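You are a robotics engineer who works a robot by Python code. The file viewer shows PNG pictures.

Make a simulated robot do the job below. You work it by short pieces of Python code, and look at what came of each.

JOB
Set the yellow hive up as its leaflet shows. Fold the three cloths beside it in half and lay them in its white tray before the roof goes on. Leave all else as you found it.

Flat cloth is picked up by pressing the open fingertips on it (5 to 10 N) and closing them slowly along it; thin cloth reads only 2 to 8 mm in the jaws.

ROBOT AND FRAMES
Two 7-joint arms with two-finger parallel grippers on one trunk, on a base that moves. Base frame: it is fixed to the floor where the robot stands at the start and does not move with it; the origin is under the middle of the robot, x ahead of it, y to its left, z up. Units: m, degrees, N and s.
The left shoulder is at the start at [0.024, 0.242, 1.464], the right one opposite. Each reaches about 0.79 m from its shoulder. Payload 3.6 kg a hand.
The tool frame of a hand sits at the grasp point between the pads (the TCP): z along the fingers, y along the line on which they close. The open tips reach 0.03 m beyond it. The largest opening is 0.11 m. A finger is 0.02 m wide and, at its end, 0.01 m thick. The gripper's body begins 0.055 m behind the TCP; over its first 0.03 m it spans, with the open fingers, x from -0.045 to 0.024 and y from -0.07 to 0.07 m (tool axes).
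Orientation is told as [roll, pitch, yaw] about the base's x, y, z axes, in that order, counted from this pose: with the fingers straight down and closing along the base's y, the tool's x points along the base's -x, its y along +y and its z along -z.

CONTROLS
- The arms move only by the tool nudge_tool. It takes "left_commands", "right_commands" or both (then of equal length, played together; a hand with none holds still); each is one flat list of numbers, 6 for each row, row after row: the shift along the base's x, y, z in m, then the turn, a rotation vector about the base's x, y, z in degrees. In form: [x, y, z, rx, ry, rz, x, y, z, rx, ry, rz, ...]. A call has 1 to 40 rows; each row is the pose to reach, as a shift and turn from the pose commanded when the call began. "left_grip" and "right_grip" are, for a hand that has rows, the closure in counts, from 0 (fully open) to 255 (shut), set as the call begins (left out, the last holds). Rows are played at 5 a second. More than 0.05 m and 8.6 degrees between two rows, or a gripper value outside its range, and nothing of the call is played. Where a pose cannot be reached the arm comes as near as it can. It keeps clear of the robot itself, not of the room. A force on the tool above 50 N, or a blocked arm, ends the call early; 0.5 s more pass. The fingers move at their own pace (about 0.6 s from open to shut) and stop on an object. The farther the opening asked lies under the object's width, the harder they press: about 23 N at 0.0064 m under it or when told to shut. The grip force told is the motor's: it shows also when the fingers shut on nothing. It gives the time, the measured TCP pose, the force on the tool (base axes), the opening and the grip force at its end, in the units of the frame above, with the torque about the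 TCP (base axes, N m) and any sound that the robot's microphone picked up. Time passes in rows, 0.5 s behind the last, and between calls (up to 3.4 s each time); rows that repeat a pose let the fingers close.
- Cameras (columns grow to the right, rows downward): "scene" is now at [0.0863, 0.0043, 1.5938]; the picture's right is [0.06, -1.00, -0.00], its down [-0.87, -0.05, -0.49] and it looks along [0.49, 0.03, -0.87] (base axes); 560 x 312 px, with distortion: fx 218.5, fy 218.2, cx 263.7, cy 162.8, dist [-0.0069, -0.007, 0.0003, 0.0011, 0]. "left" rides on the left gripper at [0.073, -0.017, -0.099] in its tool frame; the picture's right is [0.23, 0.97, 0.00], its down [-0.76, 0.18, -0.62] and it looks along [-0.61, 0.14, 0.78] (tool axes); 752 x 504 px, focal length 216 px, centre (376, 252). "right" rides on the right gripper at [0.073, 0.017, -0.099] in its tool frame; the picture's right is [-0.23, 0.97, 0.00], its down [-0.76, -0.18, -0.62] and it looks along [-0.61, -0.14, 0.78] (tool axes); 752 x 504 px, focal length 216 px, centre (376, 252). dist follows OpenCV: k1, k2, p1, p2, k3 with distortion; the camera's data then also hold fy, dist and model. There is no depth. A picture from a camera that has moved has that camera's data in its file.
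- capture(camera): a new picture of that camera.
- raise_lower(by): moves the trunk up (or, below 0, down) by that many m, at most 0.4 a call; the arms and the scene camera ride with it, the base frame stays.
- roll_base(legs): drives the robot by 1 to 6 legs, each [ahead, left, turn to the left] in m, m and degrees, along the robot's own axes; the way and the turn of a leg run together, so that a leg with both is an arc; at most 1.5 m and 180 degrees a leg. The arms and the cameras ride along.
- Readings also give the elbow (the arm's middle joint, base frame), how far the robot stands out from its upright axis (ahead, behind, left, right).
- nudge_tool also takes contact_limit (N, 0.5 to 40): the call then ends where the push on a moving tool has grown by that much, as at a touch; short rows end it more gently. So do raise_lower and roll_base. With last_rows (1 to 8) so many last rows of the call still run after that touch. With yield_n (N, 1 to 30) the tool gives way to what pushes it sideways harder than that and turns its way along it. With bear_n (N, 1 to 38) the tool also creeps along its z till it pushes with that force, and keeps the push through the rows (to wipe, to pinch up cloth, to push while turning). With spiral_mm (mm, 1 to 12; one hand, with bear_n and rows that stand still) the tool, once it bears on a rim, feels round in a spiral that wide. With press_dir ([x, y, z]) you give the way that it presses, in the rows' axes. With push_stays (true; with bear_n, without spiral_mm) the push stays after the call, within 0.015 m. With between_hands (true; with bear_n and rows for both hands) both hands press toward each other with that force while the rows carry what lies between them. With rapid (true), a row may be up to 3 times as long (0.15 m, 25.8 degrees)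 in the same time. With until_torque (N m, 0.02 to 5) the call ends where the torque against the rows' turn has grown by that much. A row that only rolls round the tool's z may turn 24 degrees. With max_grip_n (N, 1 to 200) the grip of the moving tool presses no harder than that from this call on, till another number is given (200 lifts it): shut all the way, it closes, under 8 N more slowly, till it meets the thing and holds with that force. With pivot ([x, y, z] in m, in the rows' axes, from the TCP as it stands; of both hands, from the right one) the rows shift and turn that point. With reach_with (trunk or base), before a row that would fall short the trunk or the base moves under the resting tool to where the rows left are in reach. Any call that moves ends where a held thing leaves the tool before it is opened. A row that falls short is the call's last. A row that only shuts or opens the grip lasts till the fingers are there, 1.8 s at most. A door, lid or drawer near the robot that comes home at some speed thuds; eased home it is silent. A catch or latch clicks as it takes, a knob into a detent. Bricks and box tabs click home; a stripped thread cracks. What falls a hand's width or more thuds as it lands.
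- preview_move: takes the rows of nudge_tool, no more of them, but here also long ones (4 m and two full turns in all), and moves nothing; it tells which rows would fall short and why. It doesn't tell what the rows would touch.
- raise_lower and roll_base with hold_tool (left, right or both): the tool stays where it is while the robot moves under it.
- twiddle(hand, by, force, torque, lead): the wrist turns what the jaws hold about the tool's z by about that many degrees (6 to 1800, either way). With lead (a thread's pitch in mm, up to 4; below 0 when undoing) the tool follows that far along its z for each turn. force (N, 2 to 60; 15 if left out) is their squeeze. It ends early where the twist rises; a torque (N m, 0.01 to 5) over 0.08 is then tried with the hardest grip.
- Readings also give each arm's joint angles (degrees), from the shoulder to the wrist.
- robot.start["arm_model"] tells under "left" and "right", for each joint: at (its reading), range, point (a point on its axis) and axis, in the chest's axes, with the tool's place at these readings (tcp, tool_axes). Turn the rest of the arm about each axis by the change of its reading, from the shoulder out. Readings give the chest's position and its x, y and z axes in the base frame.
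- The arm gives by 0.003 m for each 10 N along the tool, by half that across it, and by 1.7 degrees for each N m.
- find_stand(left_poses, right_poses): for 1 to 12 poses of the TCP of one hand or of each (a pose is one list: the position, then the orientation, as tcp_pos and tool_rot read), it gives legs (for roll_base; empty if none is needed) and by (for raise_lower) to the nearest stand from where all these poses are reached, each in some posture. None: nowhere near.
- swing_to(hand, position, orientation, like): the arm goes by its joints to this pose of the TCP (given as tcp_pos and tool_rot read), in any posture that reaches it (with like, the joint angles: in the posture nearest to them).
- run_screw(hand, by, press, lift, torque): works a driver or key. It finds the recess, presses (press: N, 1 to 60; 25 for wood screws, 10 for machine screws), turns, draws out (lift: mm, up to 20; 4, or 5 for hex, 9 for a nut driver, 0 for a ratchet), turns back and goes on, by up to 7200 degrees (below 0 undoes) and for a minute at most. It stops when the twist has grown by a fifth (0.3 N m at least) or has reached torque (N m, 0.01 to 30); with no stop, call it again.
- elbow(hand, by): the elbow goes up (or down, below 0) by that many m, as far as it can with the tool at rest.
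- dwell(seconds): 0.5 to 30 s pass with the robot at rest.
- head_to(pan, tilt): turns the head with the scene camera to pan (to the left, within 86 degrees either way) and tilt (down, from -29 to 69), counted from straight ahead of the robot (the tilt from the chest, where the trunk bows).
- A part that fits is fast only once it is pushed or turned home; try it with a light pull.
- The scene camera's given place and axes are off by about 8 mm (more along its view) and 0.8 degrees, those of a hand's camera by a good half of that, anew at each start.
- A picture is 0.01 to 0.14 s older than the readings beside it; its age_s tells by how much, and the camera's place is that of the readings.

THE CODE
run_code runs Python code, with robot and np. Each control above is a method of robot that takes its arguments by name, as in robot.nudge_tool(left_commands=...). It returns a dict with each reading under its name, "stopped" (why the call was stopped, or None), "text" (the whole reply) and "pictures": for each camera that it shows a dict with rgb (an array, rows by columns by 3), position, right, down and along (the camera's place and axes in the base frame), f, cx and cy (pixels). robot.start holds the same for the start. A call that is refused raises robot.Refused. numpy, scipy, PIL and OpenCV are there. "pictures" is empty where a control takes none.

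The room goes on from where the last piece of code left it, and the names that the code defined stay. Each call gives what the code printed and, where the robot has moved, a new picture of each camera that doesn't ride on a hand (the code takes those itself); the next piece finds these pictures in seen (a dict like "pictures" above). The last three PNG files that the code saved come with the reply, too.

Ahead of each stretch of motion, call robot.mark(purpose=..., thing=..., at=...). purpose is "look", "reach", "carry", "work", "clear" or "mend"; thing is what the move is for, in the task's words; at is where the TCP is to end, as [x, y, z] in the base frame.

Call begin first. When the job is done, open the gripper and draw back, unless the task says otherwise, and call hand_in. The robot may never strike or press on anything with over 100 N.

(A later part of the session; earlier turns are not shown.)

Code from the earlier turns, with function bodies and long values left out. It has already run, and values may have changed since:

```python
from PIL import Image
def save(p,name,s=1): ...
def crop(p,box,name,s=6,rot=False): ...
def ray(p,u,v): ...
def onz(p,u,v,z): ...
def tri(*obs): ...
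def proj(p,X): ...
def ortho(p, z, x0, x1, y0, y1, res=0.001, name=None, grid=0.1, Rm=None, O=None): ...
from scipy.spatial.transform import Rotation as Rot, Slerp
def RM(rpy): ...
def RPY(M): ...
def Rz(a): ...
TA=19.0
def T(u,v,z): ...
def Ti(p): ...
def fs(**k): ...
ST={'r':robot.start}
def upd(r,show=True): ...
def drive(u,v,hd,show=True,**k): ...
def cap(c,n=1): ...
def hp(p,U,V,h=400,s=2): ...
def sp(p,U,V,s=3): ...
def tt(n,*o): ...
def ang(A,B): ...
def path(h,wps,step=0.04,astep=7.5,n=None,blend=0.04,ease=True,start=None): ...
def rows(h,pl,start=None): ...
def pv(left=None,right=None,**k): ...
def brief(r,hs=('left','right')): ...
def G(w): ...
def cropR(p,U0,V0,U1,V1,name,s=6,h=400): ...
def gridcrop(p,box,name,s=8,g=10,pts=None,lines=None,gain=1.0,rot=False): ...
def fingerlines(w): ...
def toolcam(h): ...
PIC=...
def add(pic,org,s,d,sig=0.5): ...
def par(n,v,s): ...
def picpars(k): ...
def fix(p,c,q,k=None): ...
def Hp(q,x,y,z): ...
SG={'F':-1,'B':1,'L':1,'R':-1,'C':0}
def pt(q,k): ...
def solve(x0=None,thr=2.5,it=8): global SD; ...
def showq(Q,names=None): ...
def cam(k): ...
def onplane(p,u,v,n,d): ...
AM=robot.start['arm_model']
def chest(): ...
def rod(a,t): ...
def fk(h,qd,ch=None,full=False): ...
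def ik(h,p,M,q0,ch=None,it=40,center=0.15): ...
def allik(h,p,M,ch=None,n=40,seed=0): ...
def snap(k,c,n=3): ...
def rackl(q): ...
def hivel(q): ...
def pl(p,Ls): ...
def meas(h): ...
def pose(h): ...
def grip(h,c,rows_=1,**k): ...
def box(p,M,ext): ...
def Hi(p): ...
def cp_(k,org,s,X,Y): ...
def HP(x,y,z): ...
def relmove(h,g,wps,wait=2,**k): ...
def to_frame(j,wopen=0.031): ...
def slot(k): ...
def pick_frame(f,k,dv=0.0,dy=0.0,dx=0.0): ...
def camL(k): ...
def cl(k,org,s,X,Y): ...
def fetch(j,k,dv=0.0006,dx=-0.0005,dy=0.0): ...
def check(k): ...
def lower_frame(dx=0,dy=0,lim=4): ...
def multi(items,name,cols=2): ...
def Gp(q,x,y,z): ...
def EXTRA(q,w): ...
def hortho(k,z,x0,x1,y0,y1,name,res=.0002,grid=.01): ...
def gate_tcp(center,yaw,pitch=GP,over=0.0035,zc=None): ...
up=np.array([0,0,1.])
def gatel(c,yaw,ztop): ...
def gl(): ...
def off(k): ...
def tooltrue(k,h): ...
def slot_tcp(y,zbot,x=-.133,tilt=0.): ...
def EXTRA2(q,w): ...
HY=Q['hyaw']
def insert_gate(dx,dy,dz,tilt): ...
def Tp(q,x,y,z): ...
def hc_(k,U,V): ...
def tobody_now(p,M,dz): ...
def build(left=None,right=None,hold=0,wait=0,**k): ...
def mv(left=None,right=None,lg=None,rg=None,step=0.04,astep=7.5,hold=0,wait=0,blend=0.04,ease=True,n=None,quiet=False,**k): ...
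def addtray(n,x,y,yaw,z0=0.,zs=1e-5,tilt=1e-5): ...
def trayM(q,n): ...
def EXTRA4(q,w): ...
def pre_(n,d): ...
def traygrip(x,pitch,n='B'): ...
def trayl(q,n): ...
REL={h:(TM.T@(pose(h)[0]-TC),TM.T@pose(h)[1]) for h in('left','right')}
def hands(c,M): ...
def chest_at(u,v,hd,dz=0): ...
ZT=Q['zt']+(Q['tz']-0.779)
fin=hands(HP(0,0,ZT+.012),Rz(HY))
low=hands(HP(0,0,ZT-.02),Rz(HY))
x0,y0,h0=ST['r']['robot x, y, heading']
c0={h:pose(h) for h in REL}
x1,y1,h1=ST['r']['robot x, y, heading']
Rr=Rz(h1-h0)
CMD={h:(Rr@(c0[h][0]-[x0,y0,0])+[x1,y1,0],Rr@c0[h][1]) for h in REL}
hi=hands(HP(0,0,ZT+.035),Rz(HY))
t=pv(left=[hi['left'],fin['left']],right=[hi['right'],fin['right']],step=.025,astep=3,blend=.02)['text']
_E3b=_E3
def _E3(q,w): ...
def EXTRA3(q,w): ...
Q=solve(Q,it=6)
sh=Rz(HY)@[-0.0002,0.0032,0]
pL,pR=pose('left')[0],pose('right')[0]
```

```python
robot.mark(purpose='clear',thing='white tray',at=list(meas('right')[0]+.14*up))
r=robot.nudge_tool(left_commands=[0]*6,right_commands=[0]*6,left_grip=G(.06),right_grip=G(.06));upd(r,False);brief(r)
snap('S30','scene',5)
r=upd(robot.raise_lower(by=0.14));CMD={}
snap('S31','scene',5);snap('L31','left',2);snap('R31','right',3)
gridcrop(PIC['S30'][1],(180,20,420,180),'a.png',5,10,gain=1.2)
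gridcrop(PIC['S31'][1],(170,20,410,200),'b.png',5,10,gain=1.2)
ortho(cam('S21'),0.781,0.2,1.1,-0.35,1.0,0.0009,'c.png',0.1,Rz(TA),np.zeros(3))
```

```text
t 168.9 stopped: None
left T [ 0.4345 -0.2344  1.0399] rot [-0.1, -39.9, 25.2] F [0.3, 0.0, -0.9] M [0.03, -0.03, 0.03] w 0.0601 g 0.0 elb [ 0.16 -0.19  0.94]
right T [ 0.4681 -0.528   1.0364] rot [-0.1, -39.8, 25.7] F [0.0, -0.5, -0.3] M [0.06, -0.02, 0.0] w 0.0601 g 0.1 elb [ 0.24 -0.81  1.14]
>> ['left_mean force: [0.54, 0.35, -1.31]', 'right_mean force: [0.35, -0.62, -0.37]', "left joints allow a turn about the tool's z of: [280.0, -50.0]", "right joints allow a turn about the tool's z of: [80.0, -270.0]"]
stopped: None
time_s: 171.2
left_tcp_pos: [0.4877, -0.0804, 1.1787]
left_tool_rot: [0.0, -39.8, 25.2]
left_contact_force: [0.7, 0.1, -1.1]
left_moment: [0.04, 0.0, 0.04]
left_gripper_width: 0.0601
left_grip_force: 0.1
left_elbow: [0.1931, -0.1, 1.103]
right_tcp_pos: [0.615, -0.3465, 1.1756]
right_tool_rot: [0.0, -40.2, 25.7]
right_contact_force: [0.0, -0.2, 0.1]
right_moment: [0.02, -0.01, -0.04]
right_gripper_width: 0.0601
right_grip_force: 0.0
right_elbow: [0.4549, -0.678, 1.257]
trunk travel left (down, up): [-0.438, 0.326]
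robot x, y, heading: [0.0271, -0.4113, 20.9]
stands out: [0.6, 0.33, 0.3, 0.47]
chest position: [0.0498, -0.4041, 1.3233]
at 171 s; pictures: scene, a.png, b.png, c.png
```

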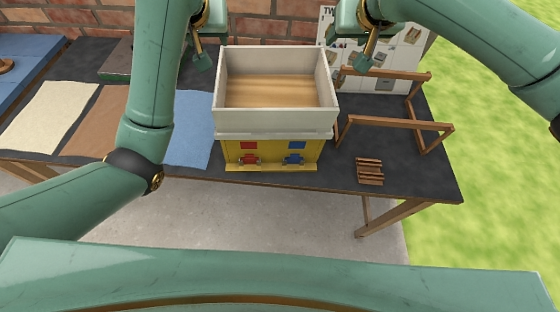

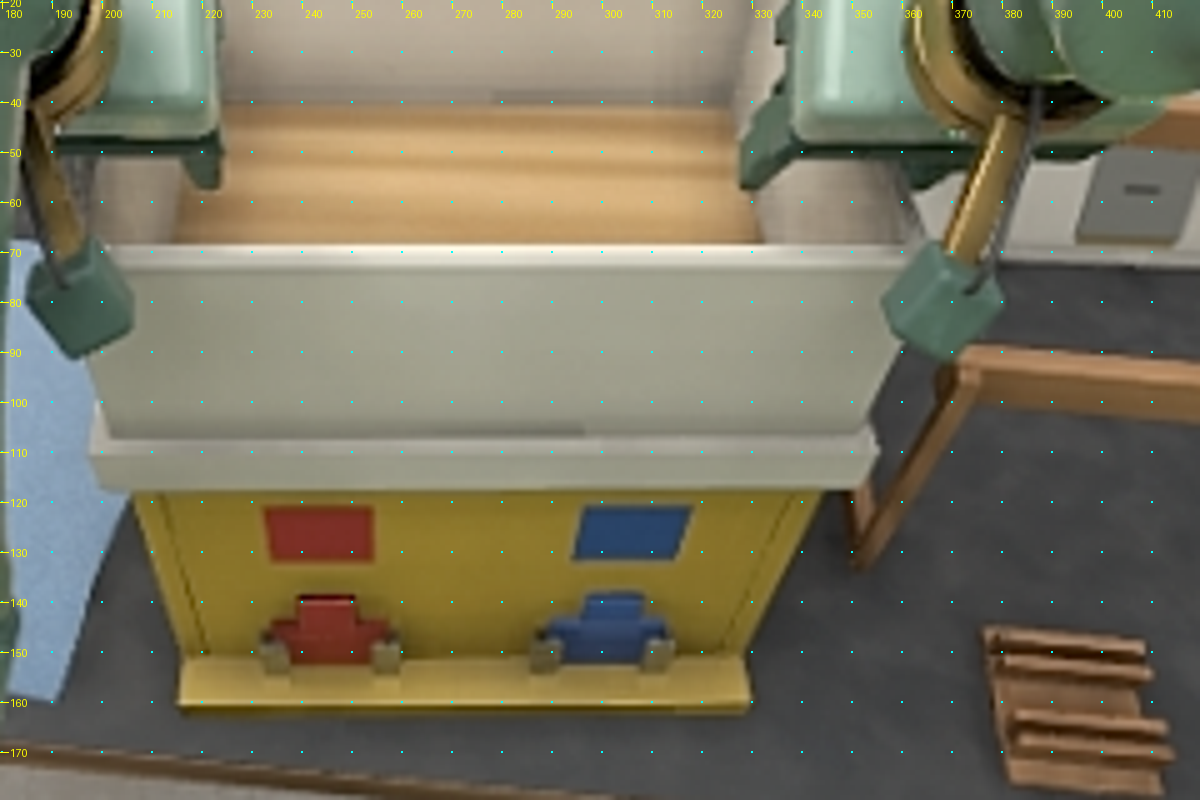

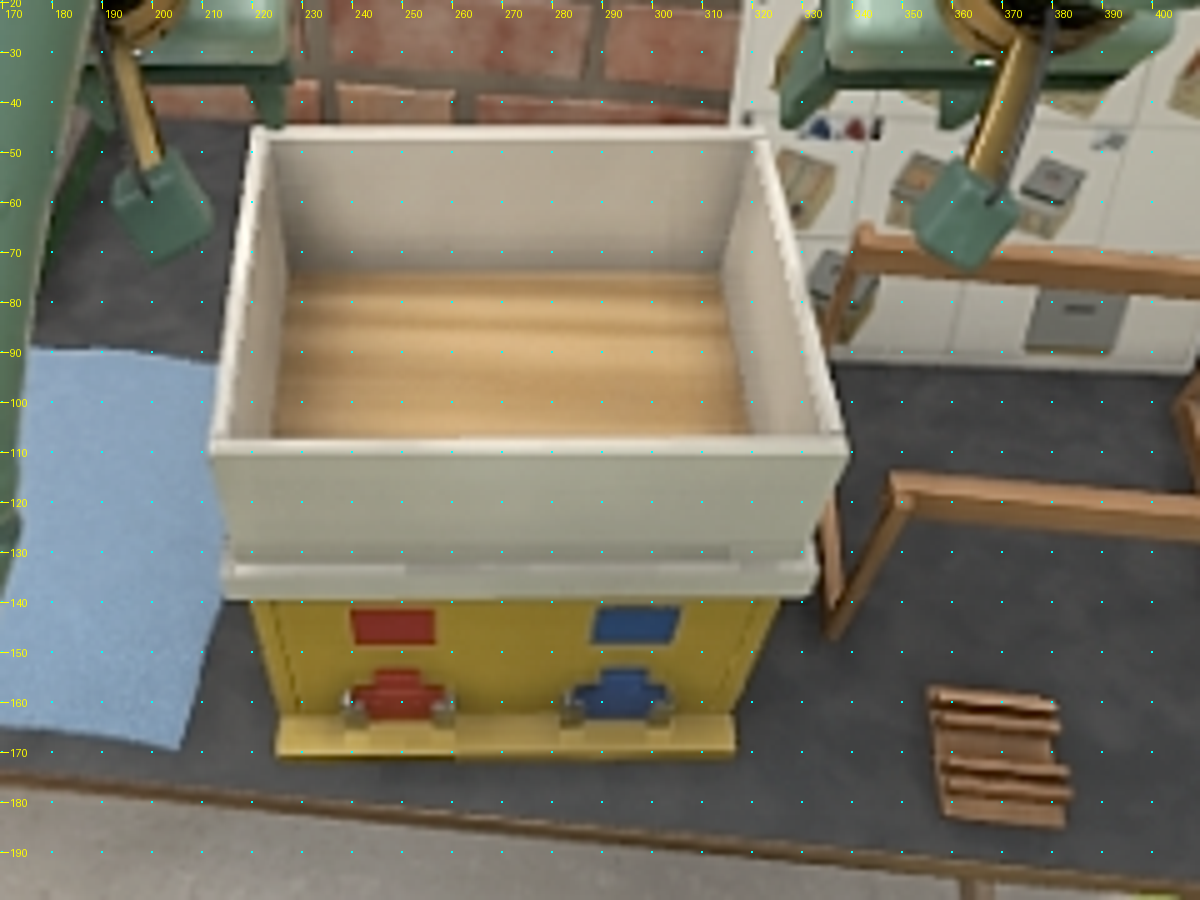

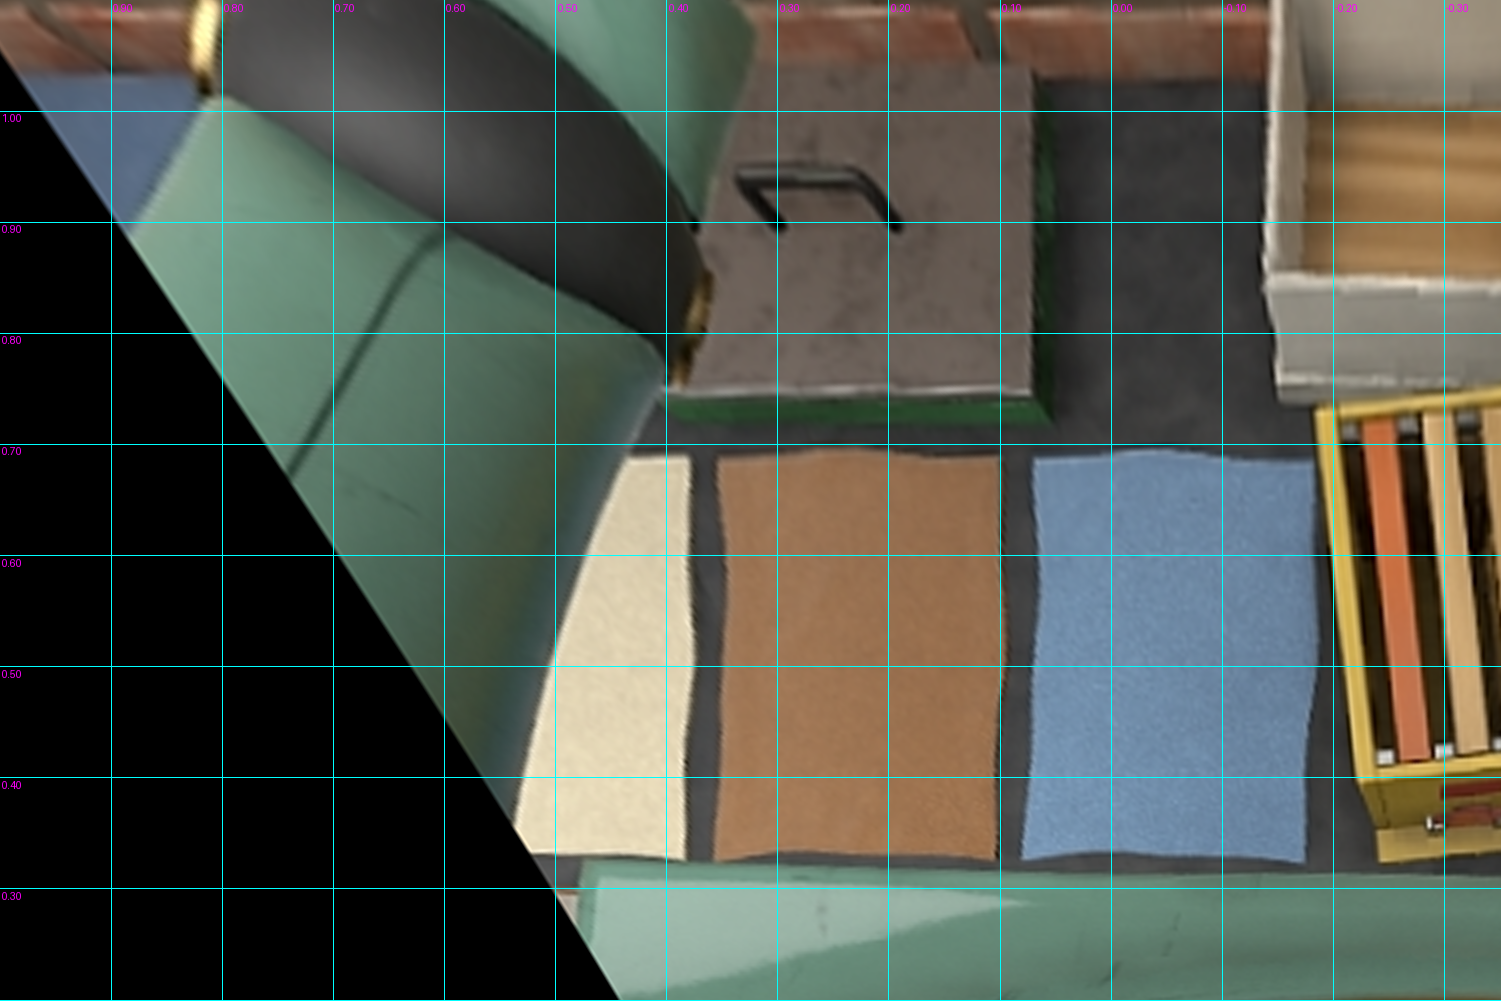

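```python
picpars('S31');addtray('D',Q['hx'],Q['hy'],HY,.16,.01,2)
add('S31',(170,20),5,{'board L':(275,752),'board R':(736,749),'wb L':(279,716),'wb R':(734,714),'gst FR':(1066,824),'gst FL':(945,816)},0.5)
add('S31',(170,20),5,pre_('D',{'ts FL':(222,576),'ts FR':(820,574),'tsb FL':(228,600),'tsb FR':(810,597),'tt FL':(208,452),'tt FR':(850,450),'tt BL':(252,127),'tt BR':(766,126),'tf BR':(721,271),'tf BL':(288,275)}),0.5)
Q=solve(Q,it=5);showq(Q,'txD tyD tyawD tdzD trxD tryD tf tbz tz'.split())
print('tray-hive',Hi([Q['txD'],Q['tyD'],Q['tz']+Q['tdzD']]),'floor',Q['tf']+Q['tdzD'],'skirt bottom',Q['tbz']+Q['tdzD'])
print('right foot',Ti(onz(*cp_('S28',(180,20),5,935,1105),0)))
gridcrop(PIC['S19'][1],(0,90,230,235),'a.png',6,10,gain=1.2)
ortho(cam('S1'),0.781,0.2,1.1,-0.35,1.0,0.0009,'b.png',0.1,Rz(TA),np.zeros(3))
ortho(cam('L5'),0.781,0.28,0.72,-0.25,0.45,0.0005,'c.png',0.05,Rz(TA),np.zeros(3))
```

```text
rms 0.6208639861394666
('L12', 'tab 0 R') [-3.5018 -0.291 ]
('R14', 'lip R 0 b') [-1.7248 -0.1535]
('L2', 'tt FR') [ 1.1099 -2.6144]
txD 0.5936±0.0021, tyD -0.1951±0.0013, tyawD 25.5688±0.2637, tdzD 0.1585±0.0020, trxD -0.0606±0.3199, tryD -0.0293±0.3170, tf 0.7920±0.0013, tbz 0.7794±0.0013, tz 0.8866±0.0009
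tray-hive [ 0.0008 -0.0008  1.0451] floor 0.9505121364185195 skirt bottom 0.937878465300168
right foot [ 0.3295 -0.9713 -0.    ]
at 171 s; pictures: a.png, b.png, c.png
```

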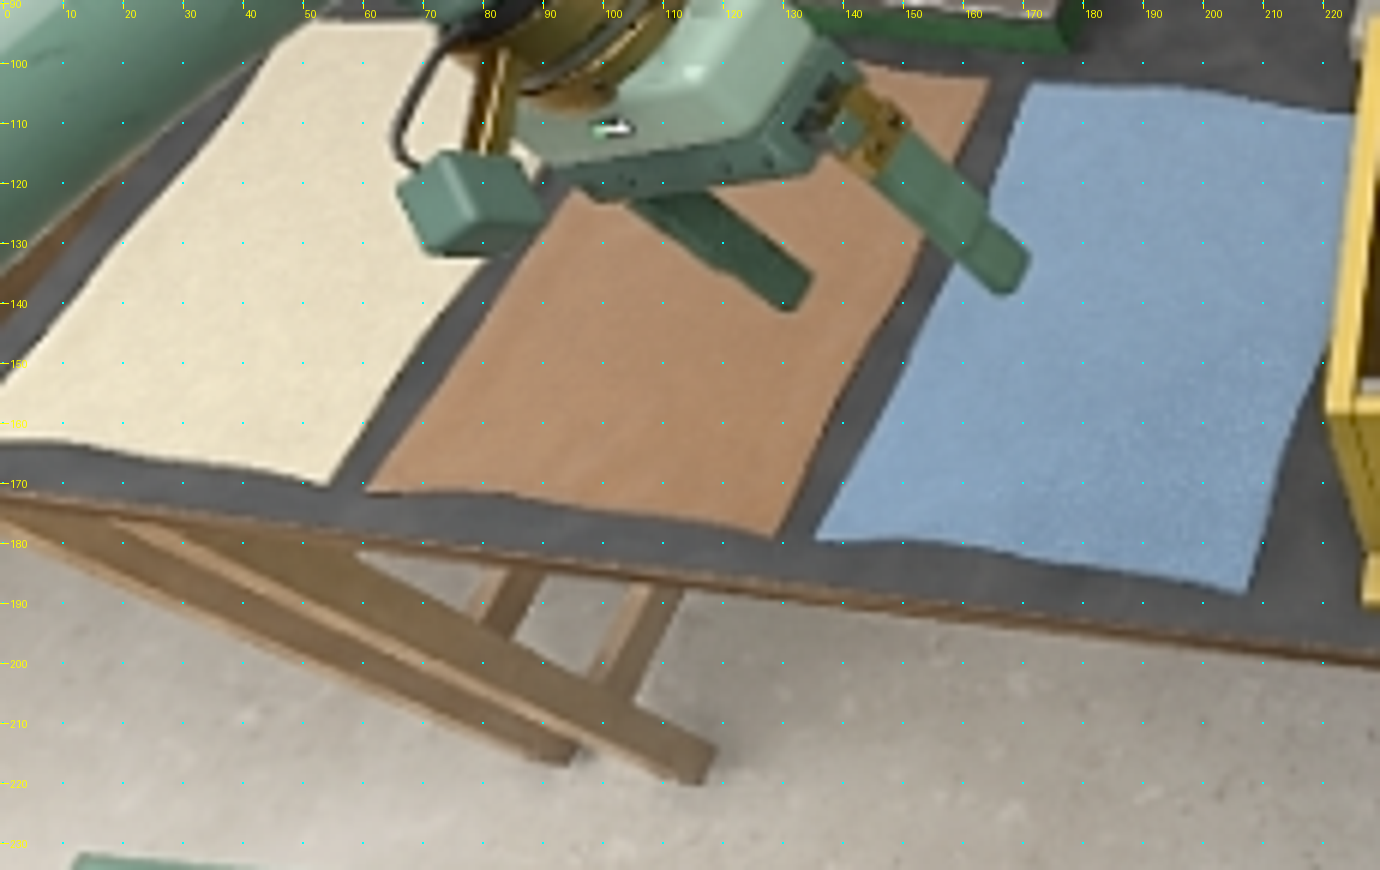

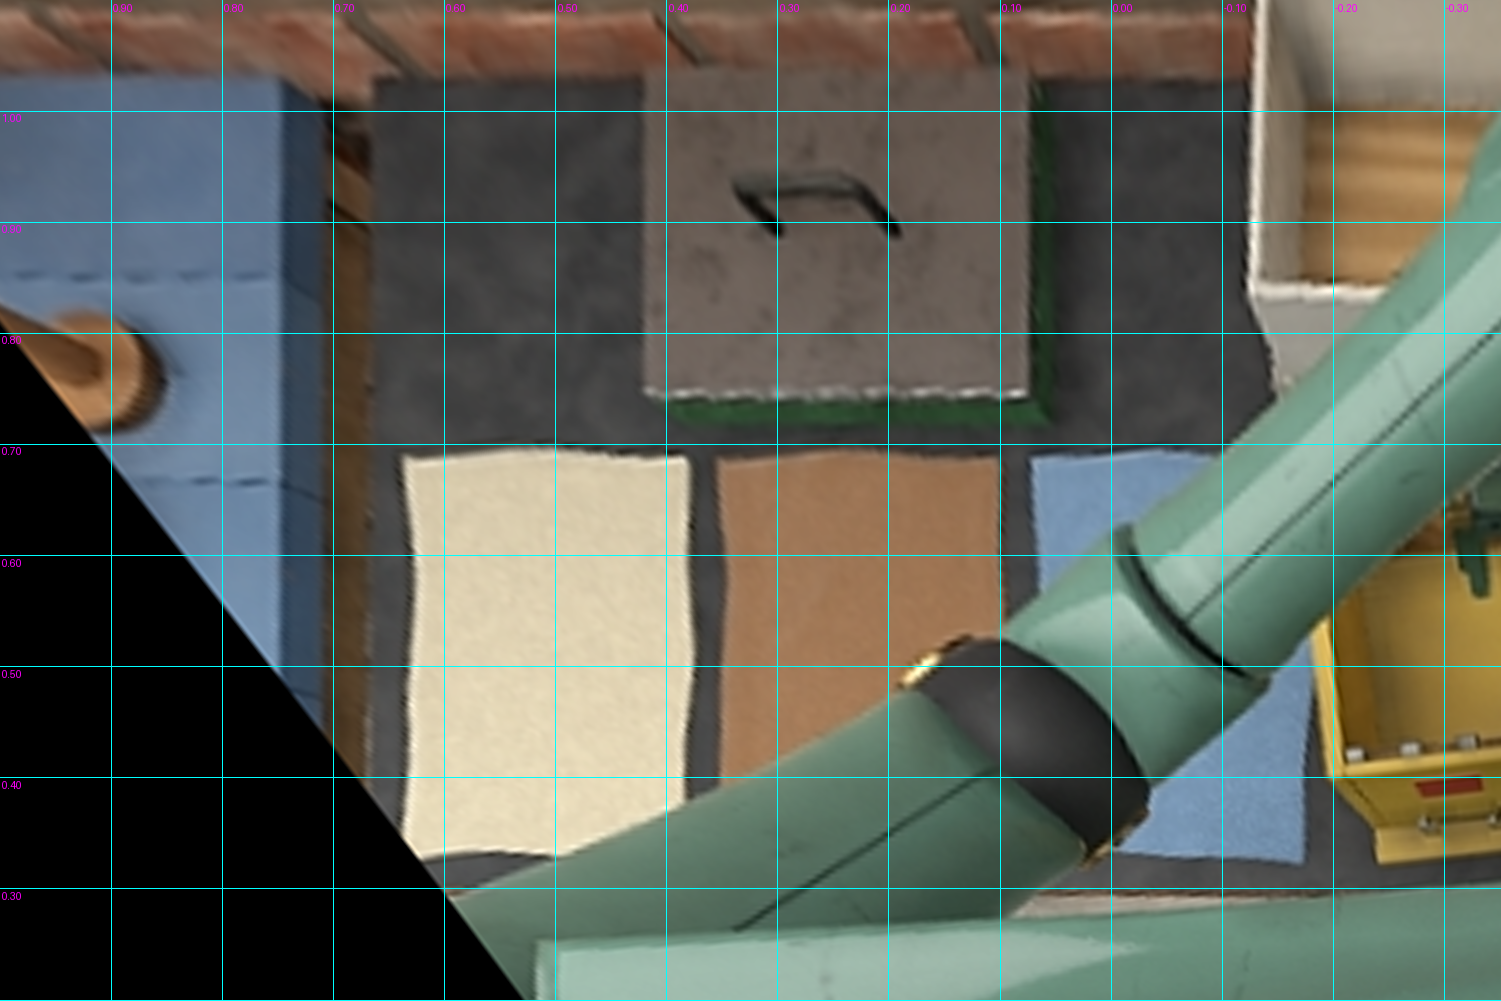

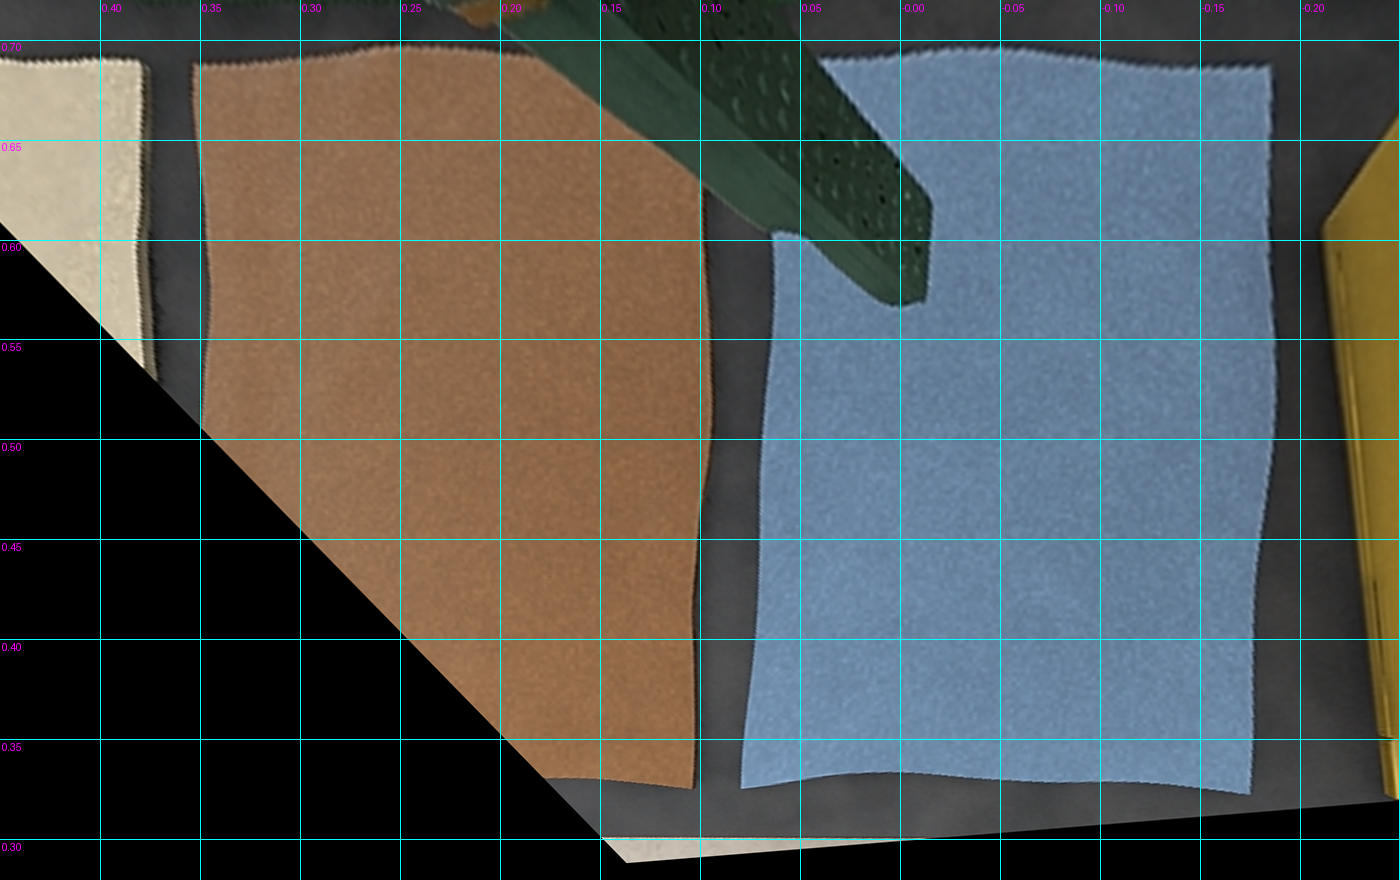

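```python
print('left feet',Ti(onz(*cp_('S19',(0,90),6,700,783),0)),Ti(onz(*cp_('S19',(0,90),6,568,766),0)))
def dbox(P,c,yaw,half,z0,z1):
    L=(np.atleast_2d(P)-[c[0],c[1],0])@Rz(yaw)
    d=np.stack([np.abs(L[:,0])-half[0],np.abs(L[:,1])-half[1],np.maximum(L[:,2]-z1,z0-L[:,2])],1)
    return np.linalg.norm(np.maximum(d,0),axis=1)+np.minimum(d.max(1),0)
def armclear(h,q,ch,ztop=1.045):
    P,M,pts,ax=fk(h,q,ch,True);o=[]
    for a,b,r in((pts[1],pts[3],.058),(pts[3],pts[5],.052)):
        S=a+np.linspace(0,1,15)[:,None]*(b-a);o.append(dbox(S,HP(0,0,0),HY,(.132,.157),.78,ztop).min()-r)
    return min(o)
def swivel_set(h,p,M,q0,ch):
    """solutions along the self-motion near q0's wrist branch"""
    out=[];sg=1
    for q3 in range(-115,20,12):
        q=np.array(q0,float);q[2]=q3
        q,e,el=ik(h,p,M,q,ch,it=25,center=0.02)
        rg=np.array(AM[h]['range']);m=np.minimum(q-rg[:,0],rg[:,1]-q).min()
        if e<.001 and q[5]<0: out.append((q,el,m,armclear(h,q,ch)))
    return out
print(ST['r']['left_joint angles'],ST['r']['right_joint angles'])
Mc=RM([0,0,19-1.4-90])
pR=T(.506,-.136,.81);pL=T(.510,.044,.81)
for u,v,hd in[(.06,.0,19),(.06,.1,19),(.06,.1,5),(.06,.17,5),(.06,.17,-10),(.04,.226,19),(.04,.226,5)]:
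    ch=chest_at(u,v,hd);print(u,v,hd)
    for h,p,q0 in(('right',pR,[50,20,-60,60,90,-90,130]),('left',pL,[50,0,-60,60,80,-90,150])):
        for q7 in (150,-150):
            q0[6]=q7;S_=swivel_set(h,p,Mc,q0,ch)
            S_=sorted(S_,key=lambda s:-min(s[2]/300,s[3]))[:1]
            for q,el,m,c in S_: print('   ',h,q.round(),Ti(el).round(2),round(m),round(c,3))
```

```text
left feet [0.3312 0.6195 0.    ] [0.3314 0.7764 0.    ]
[43.7, 0.1, -19.8, 108.7, 53.9, -142.9, 78.5] [76.8, 35.4, -69.0, 104.2, 75.8, -99.6, 88.7]
0.06 0.0 19
    right [  25.    3.  -27.   69.   46. -106.  149.] [ 0.24 -0.25  1.04] 23 -0.021
    left [ 53.   7. -87.  57.  79. -80. -12.] [0.34 0.25 1.12] 30 0.208
    left [ 53.   7. -87.  57.  79. -80. -12.] [0.35 0.25 1.12] 30 0.208
0.06 0.1 19
    right [  21.   12.  -19.   73.   50. -106.  139.] [ 0.23 -0.2   1.04] 33 0.012
    left [ 55. -17. -92.  26.  84. -74. -20.] [0.33 0.22 1.14] 6 0.208
    left [ 54. -17. -88.  26.  81. -75. -21.] [0.33 0.22 1.14] 6 0.208
0.06 0.1 5
    right [ 35.  -0. -30.  52.  45. -98. 131.] [ 0.23 -0.18  1.07] 23 0.025
    left [ 53.   8. -87.  59.  79. -81.   2.] [0.4  0.28 1.12] 31 0.208
    left [ 53.   8. -87.  59.  79. -80.   2.] [0.4  0.28 1.12] 31 0.208
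0.06 0.17 5
    right [ 36.   5. -25.  51.  47. -96. 123.] [ 0.23 -0.14  1.08] 28 0.029
    left [ 56.  -9. -91.  35.  84. -75.  -6.] [0.38 0.26 1.14] 14 0.208
    left [ 55.  -9. -88.  35.  81. -76.  -6.] [0.37 0.26 1.14] 14 0.208
0.06 0.17 -10
    left [ 57.  17. -93.  64.  83. -76.  14.] [0.46 0.29 1.14] 40 0.208
    left [ 40.  13. -60.  64.  66. -93.   9.] [0.41 0.3  1.08] 36 0.208
0.04 0.226 19
    right [  26.   21.  -11.   62.   54. -100.  122.] [ 0.22 -0.12  1.06] 44 0.029
0.04 0.226 5
    right [ 46.   6. -24.  33.  47. -87. 111.] [ 0.24 -0.1   1.11] 29 0.029
at 171 s; pictures: none, as the robot has not moved
```

```python
def show(h,p,M,q0,ch,tag=''):
    S_=swivel_set(h,p,M,q0,ch)
    print('  ',tag,h,len(S_),' | '.join('q3 %d q2 %d q4 %d q6 %d q7 %d ez %.2f c %.3f'%(q[2],q[1],q[3],q[5],q[6],el[2],c) for q,el,m,c in S_[::max(1,(len(S_)-1)//2)]))
for u,v,hd in[(.06,.15,5),(.07,.15,0)]:
    ch=chest_at(u,v,hd);print('blue',u,v,hd)
    for dz in(0,.46):
        show('right',pR+dz*up,Mc,[50,20,-60,60,90,-90,130],ch,dz);show('left',pL+dz*up,Mc,[50,0,-60,60,80,-90,0],ch,dz)
Mh=RM([0,0,HY-90])
for u,v,hd in[(.06,-.30,5),(.06,-.22,0),(.04,-.2,-5)]:
    ch=chest_at(u,v,hd);print('tray',u,v,hd)
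    for x,z in((.085,1.27),(-.085,1.0)):
        show('right',HP(x,-.08,z),Mh,[70,20,-60,60,90,-90,130],ch,z);show('left',HP(x,.10,z),Mh,[70,0,-60,60,80,-90,0],ch,z)
```

```text
blue 0.06 0.15 5
   0 right 12 q3 -96 q2 17 q4 51 q6 -69 q7 137 ez 1.16 c 0.008 | q3 -63 q2 14 q4 51 q6 -84 q7 135 ez 1.11 c 0.010 | q3 -31 q2 5 q4 51 q6 -95 q7 127 ez 1.08 c 0.029
   0 left 12 q3 -95 q2 -2 q4 43 q6 -74 q7 -2 ez 1.14 c 0.208 | q3 -67 q2 -4 q4 43 q6 -86 q7 -5 ez 1.11 c 0.208 | q3 -38 q2 -11 q4 43 q6 -93 q7 -13 ez 1.09 c 0.208
   0.46 right 12 q3 -100 q2 30 q4 84 q6 -115 q7 167 ez 1.43 c 0.326 | q3 -94 q2 31 q4 84 q6 -120 q7 171 ez 1.42 c 0.315 | q3 -94 q2 31 q4 84 q6 -120 q7 171 ez 1.41 c 0.314
   0.46 left 12 q3 -88 q2 9 q4 79 q6 -120 q7 34 ez 1.42 c 0.438 | q3 -71 q2 7 q4 79 q6 -141 q7 50 ez 1.36 c 0.438 | q3 -65 q2 6 q4 79 q6 -152 q7 58 ez 1.34 c 0.438
blue 0.07 0.15 0
   0 right 12 q3 -95 q2 10 q4 46 q6 -70 q7 133 ez 1.15 c 0.014 | q3 -64 q2 8 q4 46 q6 -84 q7 131 ez 1.11 c 0.019 | q3 -34 q2 0 q4 46 q6 -93 q7 124 ez 1.09 c 0.029
   0 left 12 q3 -97 q2 6 q4 56 q6 -74 q7 7 ez 1.14 c 0.208 | q3 -66 q2 4 q4 56 q6 -90 q7 2 ez 1.09 c 0.208 | q3 -36 q2 -5 q4 56 q6 -100 q7 -8 ez 1.06 c 0.208
   0.46 right 12 q3 -98 q2 24 q4 80 q6 -115 q7 165 ez 1.43 c 0.329 | q3 -91 q2 25 q4 80 q6 -122 q7 171 ez 1.41 c 0.313 | q3 -90 q2 25 q4 80 q6 -122 q7 171 ez 1.41 c 0.312
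   0.46 left 12 q3 -89 q2 17 q4 87 q6 -118 q7 39 ez 1.42 c 0.438 | q3 -72 q2 15 q4 87 q6 -140 q7 56 ez 1.36 c 0.438 | q3 -66 q2 13 q4 87 q6 -150 q7 64 ez 1.34 c 0.438
tray 0.06 -0.3 5
   1.27 right 12 q3 -96 q2 0 q4 47 q6 -119 q7 158 ez 1.42 c 0.310 | q3 -76 q2 -1 q4 47 q6 -135 q7 169 ez 1.38 c 0.280 | q3 -73 q2 -1 q4 47 q6 -136 q7 171 ez 1.38 c 0.276
   1.27 left 12 q3 -97 q2 31 q4 87 q6 -116 q7 26 ez 1.42 c 0.310 | q3 -73 q2 30 q4 87 q6 -141 q7 44 ez 1.36 c 0.293 | q3 -66 q2 28 q4 87 q6 -152 q7 53 ez 1.34 c 0.284
   1.0 right 0 
   1.0 left 12 q3 -104 q2 30 q4 121 q6 -93 q7 52 ez 1.26 c 0.093 | q3 -75 q2 30 q4 121 q6 -124 q7 57 ez 1.15 c 0.085 | q3 -58 q2 24 q4 121 q6 -149 q7 64 ez 1.09 c 0.066
tray 0.06 -0.22 0
   1.27 right 12 q3 -94 q2 -1 q4 39 q6 -123 q7 148 ez 1.41 c 0.307 | q3 -70 q2 -2 q4 39 q6 -138 q7 159 ez 1.37 c 0.276 | q3 -56 q2 -4 q4 39 q6 -149 q7 165 ez 1.36 c 0.259
   1.27 left 12 q3 -96 q2 24 q4 82 q6 -117 q7 31 ez 1.42 c 0.335 | q3 -73 q2 23 q4 82 q6 -141 q7 50 ez 1.36 c 0.317 | q3 -65 q2 22 q4 82 q6 -152 q7 59 ez 1.34 c 0.301
   1.0 right 7 q3 -103 q2 29 q4 102 q6 -88 q7 165 ez 1.27 c 0.093 | q3 -86 q2 31 q4 102 q6 -104 q7 169 ez 1.22 c 0.093 | q3 -71 q2 28 q4 102 q6 -119 q7 172 ez 1.17 c 0.089
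   1.0 left 12 q3 -102 q2 21 q4 112 q6 -94 q7 57 ez 1.25 c 0.093 | q3 -77 q2 21 q4 112 q6 -125 q7 63 ez 1.15 c 0.084 | q3 -61 q2 16 q4 112 q6 -149 q7 70 ez 1.10 c 0.066
tray 0.04 -0.2 -5
   1.27 right 0 
   1.27 left 12 q3 -97 q2 28 q4 80 q6 -117 q7 32 ez 1.42 c 0.339 | q3 -73 q2 26 q4 80 q6 -142 q7 50 ez 1.36 c 0.317 | q3 -65 q2 25 q4 80 q6 -153 q7 59 ez 1.34 c 0.299
   1.0 right 12 q3 -101 q2 23 q4 91 q6 -89 q7 156 ez 1.27 c 0.093 | q3 -73 q2 22 q4 91 q6 -115 q7 162 ez 1.18 c 0.092 | q3 -52 q2 15 q4 91 q6 -137 q7 166 ez 1.12 c 0.077
   1.0 left 12 q3 -101 q2 25 q4 110 q6 -93 q7 57 ez 1.26 c 0.093 | q3 -74 q2 24 q4 110 q6 -124 q7 63 ez 1.15 c 0.085 | q3 -56 q2 17 q4 110 q6 -149 q7 70 ez 1.09 c 0.066
at 171 s; pictures: none, as the robot has not moved
```

```python
def clothposes(c,yaw,z,hl=.095,hr=.095,lean=0):
    R=Rz(yaw);c=np.array([c[0],c[1],z])
    MR=Rot.from_rotvec(R@[-lean,0,0],degrees=True).as_matrix()@RM([0,0,yaw+90]);ML=RM([0,0,yaw-90])
    tipz=np.array([0,0,.03])
    return (c+R@[0,hl,0]-ML@tipz,ML),(c+R@[0,-hr,0]-MR@tipz,MR)   # z is the fingertips' height
for u,v,hd in[(.07,-.27,19)]:
    ch=chest_at(u,v,hd);print('tray',u,v,hd)
    for x,z in((.085,1.24),(-.085,.97)):
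        a,b=clothposes(HP(x,0,0),HY,z)
        show('right',*b,[70,20,-60,60,90,-90,-40],ch,z);show('left',*a,[70,0,-60,60,80,-90,0],ch,z)
cB=T(.508,.226,0)
a,b=clothposes(cB,18.7,.84)
robot.mark(purpose='reach',thing='brown cloth',at=list(clothposes(cB,18.7,.78)[1][0]))
drive(.07,.2,19,show=False);CMD={};brief(ST['r']);print(Ti([*ST['r']['robot x, y, heading'][:2],0]))
t=pv(left=[a],right=[b],astep=8)['text']
if 'every row' in t: mv(left=[a],right=[b],astep=8,lg=G(.06),rg=G(.06))
snap('S32','scene',4);snap('L32','left',2);snap('R32','right',3)
save(PIC['L32'][1],'l.png',1);save(PIC['R32'][1],'r.png',1)
ortho(cam('S32'),0.781,0.28,0.72,-0.25,0.7,0.0007,'c.png',0.05,Rz(TA),np.zeros(3))
```

```text
tray 0.07 -0.27 19
   1.24 right 12 q3 -100 q2 31 q4 78 q6 -117 q7 -10 ez 1.42 c 0.300 | q3 -75 q2 30 q4 78 q6 -139 q7 6 ez 1.37 c 0.265 | q3 -66 q2 29 q4 78 q6 -151 q7 15 ez 1.34 c 0.248
   1.24 left 12 q3 -91 q2 4 q4 65 q6 -120 q7 19 ez 1.42 c 0.334 | q3 -70 q2 2 q4 65 q6 -142 q7 35 ez 1.36 c 0.305 | q3 -62 q2 0 q4 65 q6 -154 q7 44 ez 1.34 c 0.286
   0.97 right 12 q3 -107 q2 51 q4 122 q6 -87 q7 4 ez 1.28 c 0.093 | q3 -71 q2 50 q4 122 q6 -112 q7 7 ez 1.19 c 0.093 | q3 -44 q2 41 q4 122 q6 -138 q7 13 ez 1.12 c 0.069
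   0.97 left 12 q3 -101 q2 9 q4 104 q6 -97 q7 44 ez 1.24 c 0.093 | q3 -80 q2 9 q4 104 q6 -126 q7 50 ez 1.15 c 0.083 | q3 -66 q2 5 q4 104 q6 -148 q7 56 ez 1.10 c 0.065
t 174.9 stopped: None
left T [0.6154 0.3438 1.1807] rot [0.0, -39.9, 23.3] F [0.5, -0.2, -1.1] M [0.06, -0.04, 0.03] w 0.0601 g 0.0 elb [0.33 0.43 1.1 ]
right T [0.6398 0.0494 1.1769] rot [0.0, -40.3, 23.8] F [0.0, -0.6, -0.2] M [0.06, 0.01, 0.0] w 0.0601 g 0.0 elb [ 0.37 -0.2   1.26]
[0.0719 0.2012 0.    ]
every row is in reach
t 178.2 stopped: None
left T [0.5085 0.3223 0.8702] rot [-0.2, 0.1, -71.3] F [0.2, 0.1, 0.2] M [-0.01, 0.01, 0.02] w 0.0601 g 0.0 elb [0.28 0.5  1.06]
right T [0.5069 0.1325 0.8696] rot [0.0, 0.1, 108.8] F [0.1, 0.2, 0.4] M [-0.04, 0.02, 0.0] w 0.0601 g 0.1 elb [ 0.36 -0.1   1.15]
>> ["left joints allow a turn about the tool's z of: [160.0, -150.0]", "right joints allow a turn about the tool's z of: [170.0, -170.0]"]
at 178 s; pictures: scene, l.png, r.png, c.png
```

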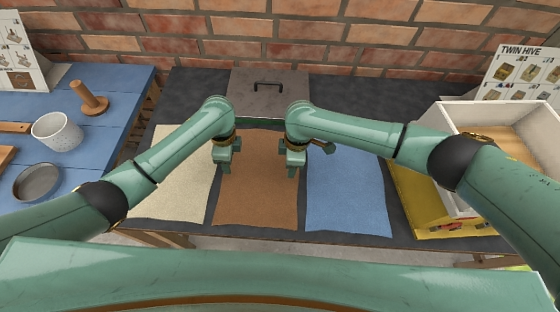

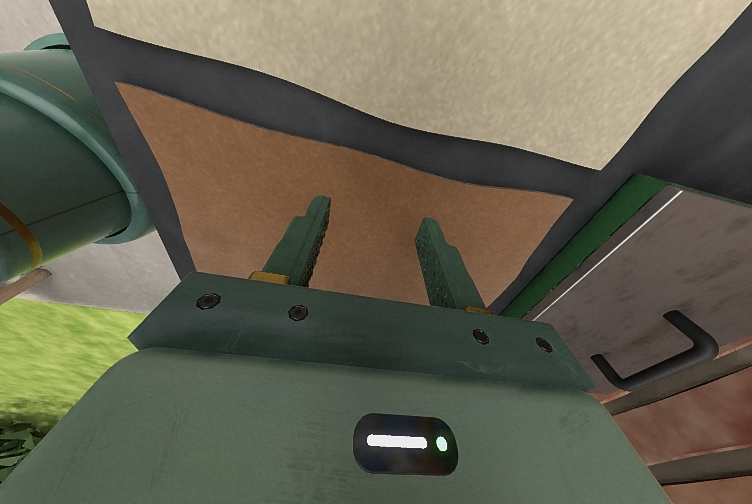

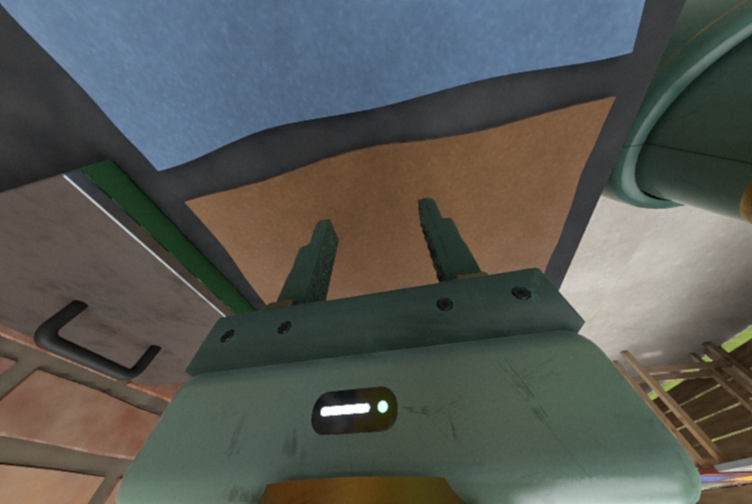

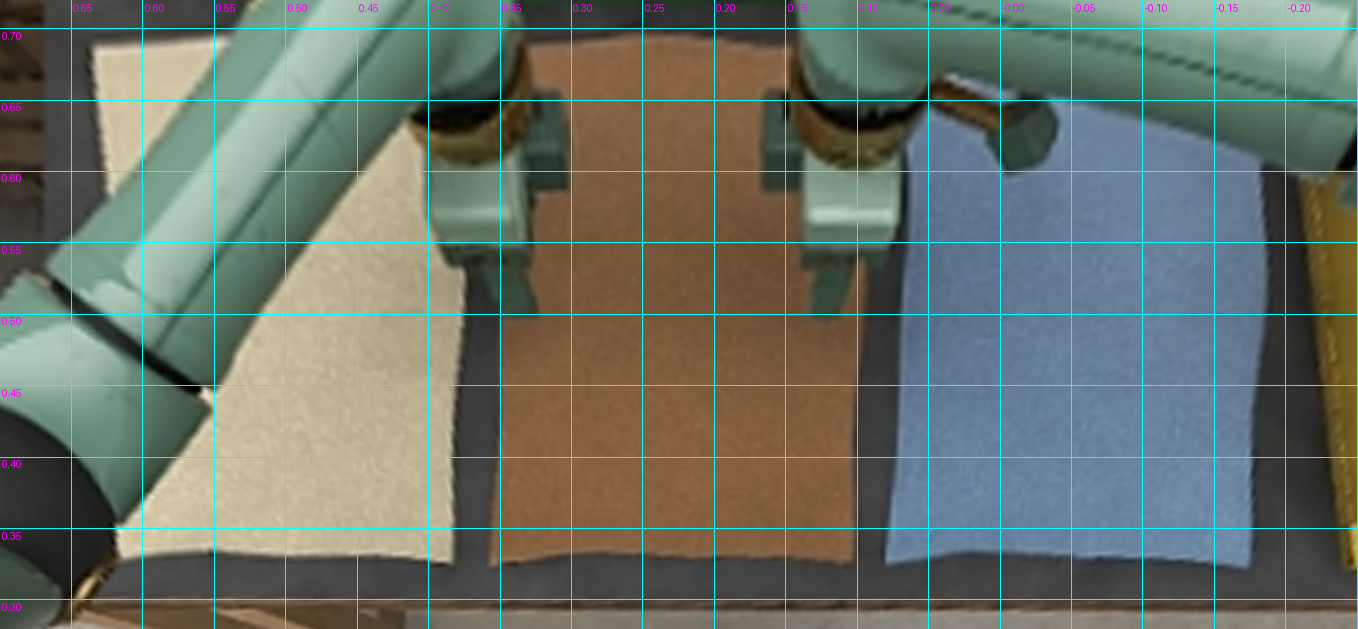

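```python
ZC=0.781
def corners(k,pts,z=ZC): return [Ti(onz(cam(k),u,v,z)) for u,v in pts]
cL=corners('L32',[(116.5,81),(574,198.5)]);cR=corners('R32',[(614.5,96.5),(185,202.5)]);print(cL,cR)
mL=(cL[0]+cL[1])/2;mR=(cR[0]+cR[1])/2;print(mL,mR)
a=(T(mL[0]+.001,.322,.818),RM([0,0,18.7-90]));b=(T(mR[0]+.001,.129,.818),RM([0,0,18.7+90]))
mv(left=[a],right=[b],step=.018)
def still(hs,n,**k):
    r=robot.nudge_tool(**{h+'_commands':[0]*6*n for h in hs},**k);upd(r,False)
    for h in hs: CMD[h]=None
    brief(r,hs);return r
robot.mark(purpose='work',thing='brown cloth',at=list(b[0]-.008*up))
r=still(('left','right'),6,bear_n=7)
```

```text
[array([0.3231, 0.3557, 0.781 ]), array([0.6865, 0.3516, 0.781 ])] [array([0.3245, 0.1081, 0.781 ]), array([0.6871, 0.1049, 0.781 ])]
[0.5048 0.3537 0.781 ] [0.5058 0.1065 0.781 ]
t 179.6 stopped: None
left T [0.5059 0.3236 0.8177] rot [-0.2, 0.1, -71.2] F [0.1, 0.1, -0.3] M [-0.02, 0.01, 0.02] w 0.0601 g 0.0 elb [0.27 0.49 1.06]
right T [0.507  0.1304 0.8178] rot [0.0, 0.0, 108.7] F [-0.2, -0.1, 0.1] M [0.0, -0.02, -0.01] w 0.0601 g 0.1 elb [ 0.35 -0.08  1.12]
>> ["left joints allow a turn about the tool's z of: [160.0, -160.0]", "right joints allow a turn about the tool's z of: [180.0, -160.0]"]
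t 181.1 stopped: None
left T [0.5057 0.3234 0.8139] rot [-0.1, 0.1, -71.2] F [-1.7, 0.9, 6.7] M [0.01, 0.02, 0.01] w 0.0601 g 0.1 elb [0.27 0.49 1.06]
right T [0.5065 0.13   0.8118] rot [0.0, 0.1, 108.7] F [0.2, -1.7, 9.3] M [-0.06, 0.11, -0.02] w 0.0601 g 0.4 elb [ 0.35 -0.08  1.12]
>> ['left_mean force: [-1.63, 0.47, 5.12]', 'right_mean force: [0.25, -0.57, 3.46]', "left joints allow a turn about the tool's z of: [160.0, -160.0]", "right joints allow a turn about the tool's z of: [180.0, -160.0]"]
at 181 s; pictures: scene
```

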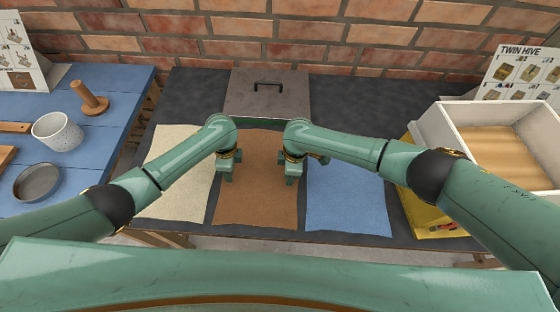

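```python
r=still(('left','right'),9,bear_n=7,left_grip=255,right_grip=255,max_grip_n=20)
def handpics(tag,name='a.png',box=(0,0,752,340),s=2):
    snap('L'+tag,'left',2);snap('R'+tag,'right',2)
    w,h=(box[2]-box[0])*s,(box[3]-box[1])*s;a=Image.new('RGB',(w,2*h))
    for i,k in enumerate(['L'+tag,'R'+tag]):
        im=Image.fromarray(PIC[k][1]['rgb']).crop(box).resize((w,h),Image.BICUBIC).rotate(180);a.paste(im.point(lambda x:255*(x/255)**.8),(0,h*i))
    a.save(name)
handpics('33')
```

```text
t 184.8 stopped: None
left T [0.5041 0.3218 0.8145] rot [-0.1, -0.1, -71.2] F [-3.1, -1.6, 6.4] M [-0.1, 0.08, 0.02] w 0.006 g 21.0 elb [0.27 0.49 1.06]
right T [0.5062 0.1304 0.8121] rot [-0.1, -0.3, 108.6] F [-0.2, 0.3, 6.5] M [0.04, 0.07, 0.03] w 0.0062 g 18.2 elb [ 0.35 -0.08  1.12]
>> ['left_mean force: [-3.83, -1.85, 7.13]', 'right_mean force: [-0.7, -0.14, 7.18]', "left joints allow a turn about the tool's z of: [160.0, -160.0]", "right joints allow a turn about the tool's z of: [180.0, -160.0]"]
at 185 s; pictures: scene, a.png
```

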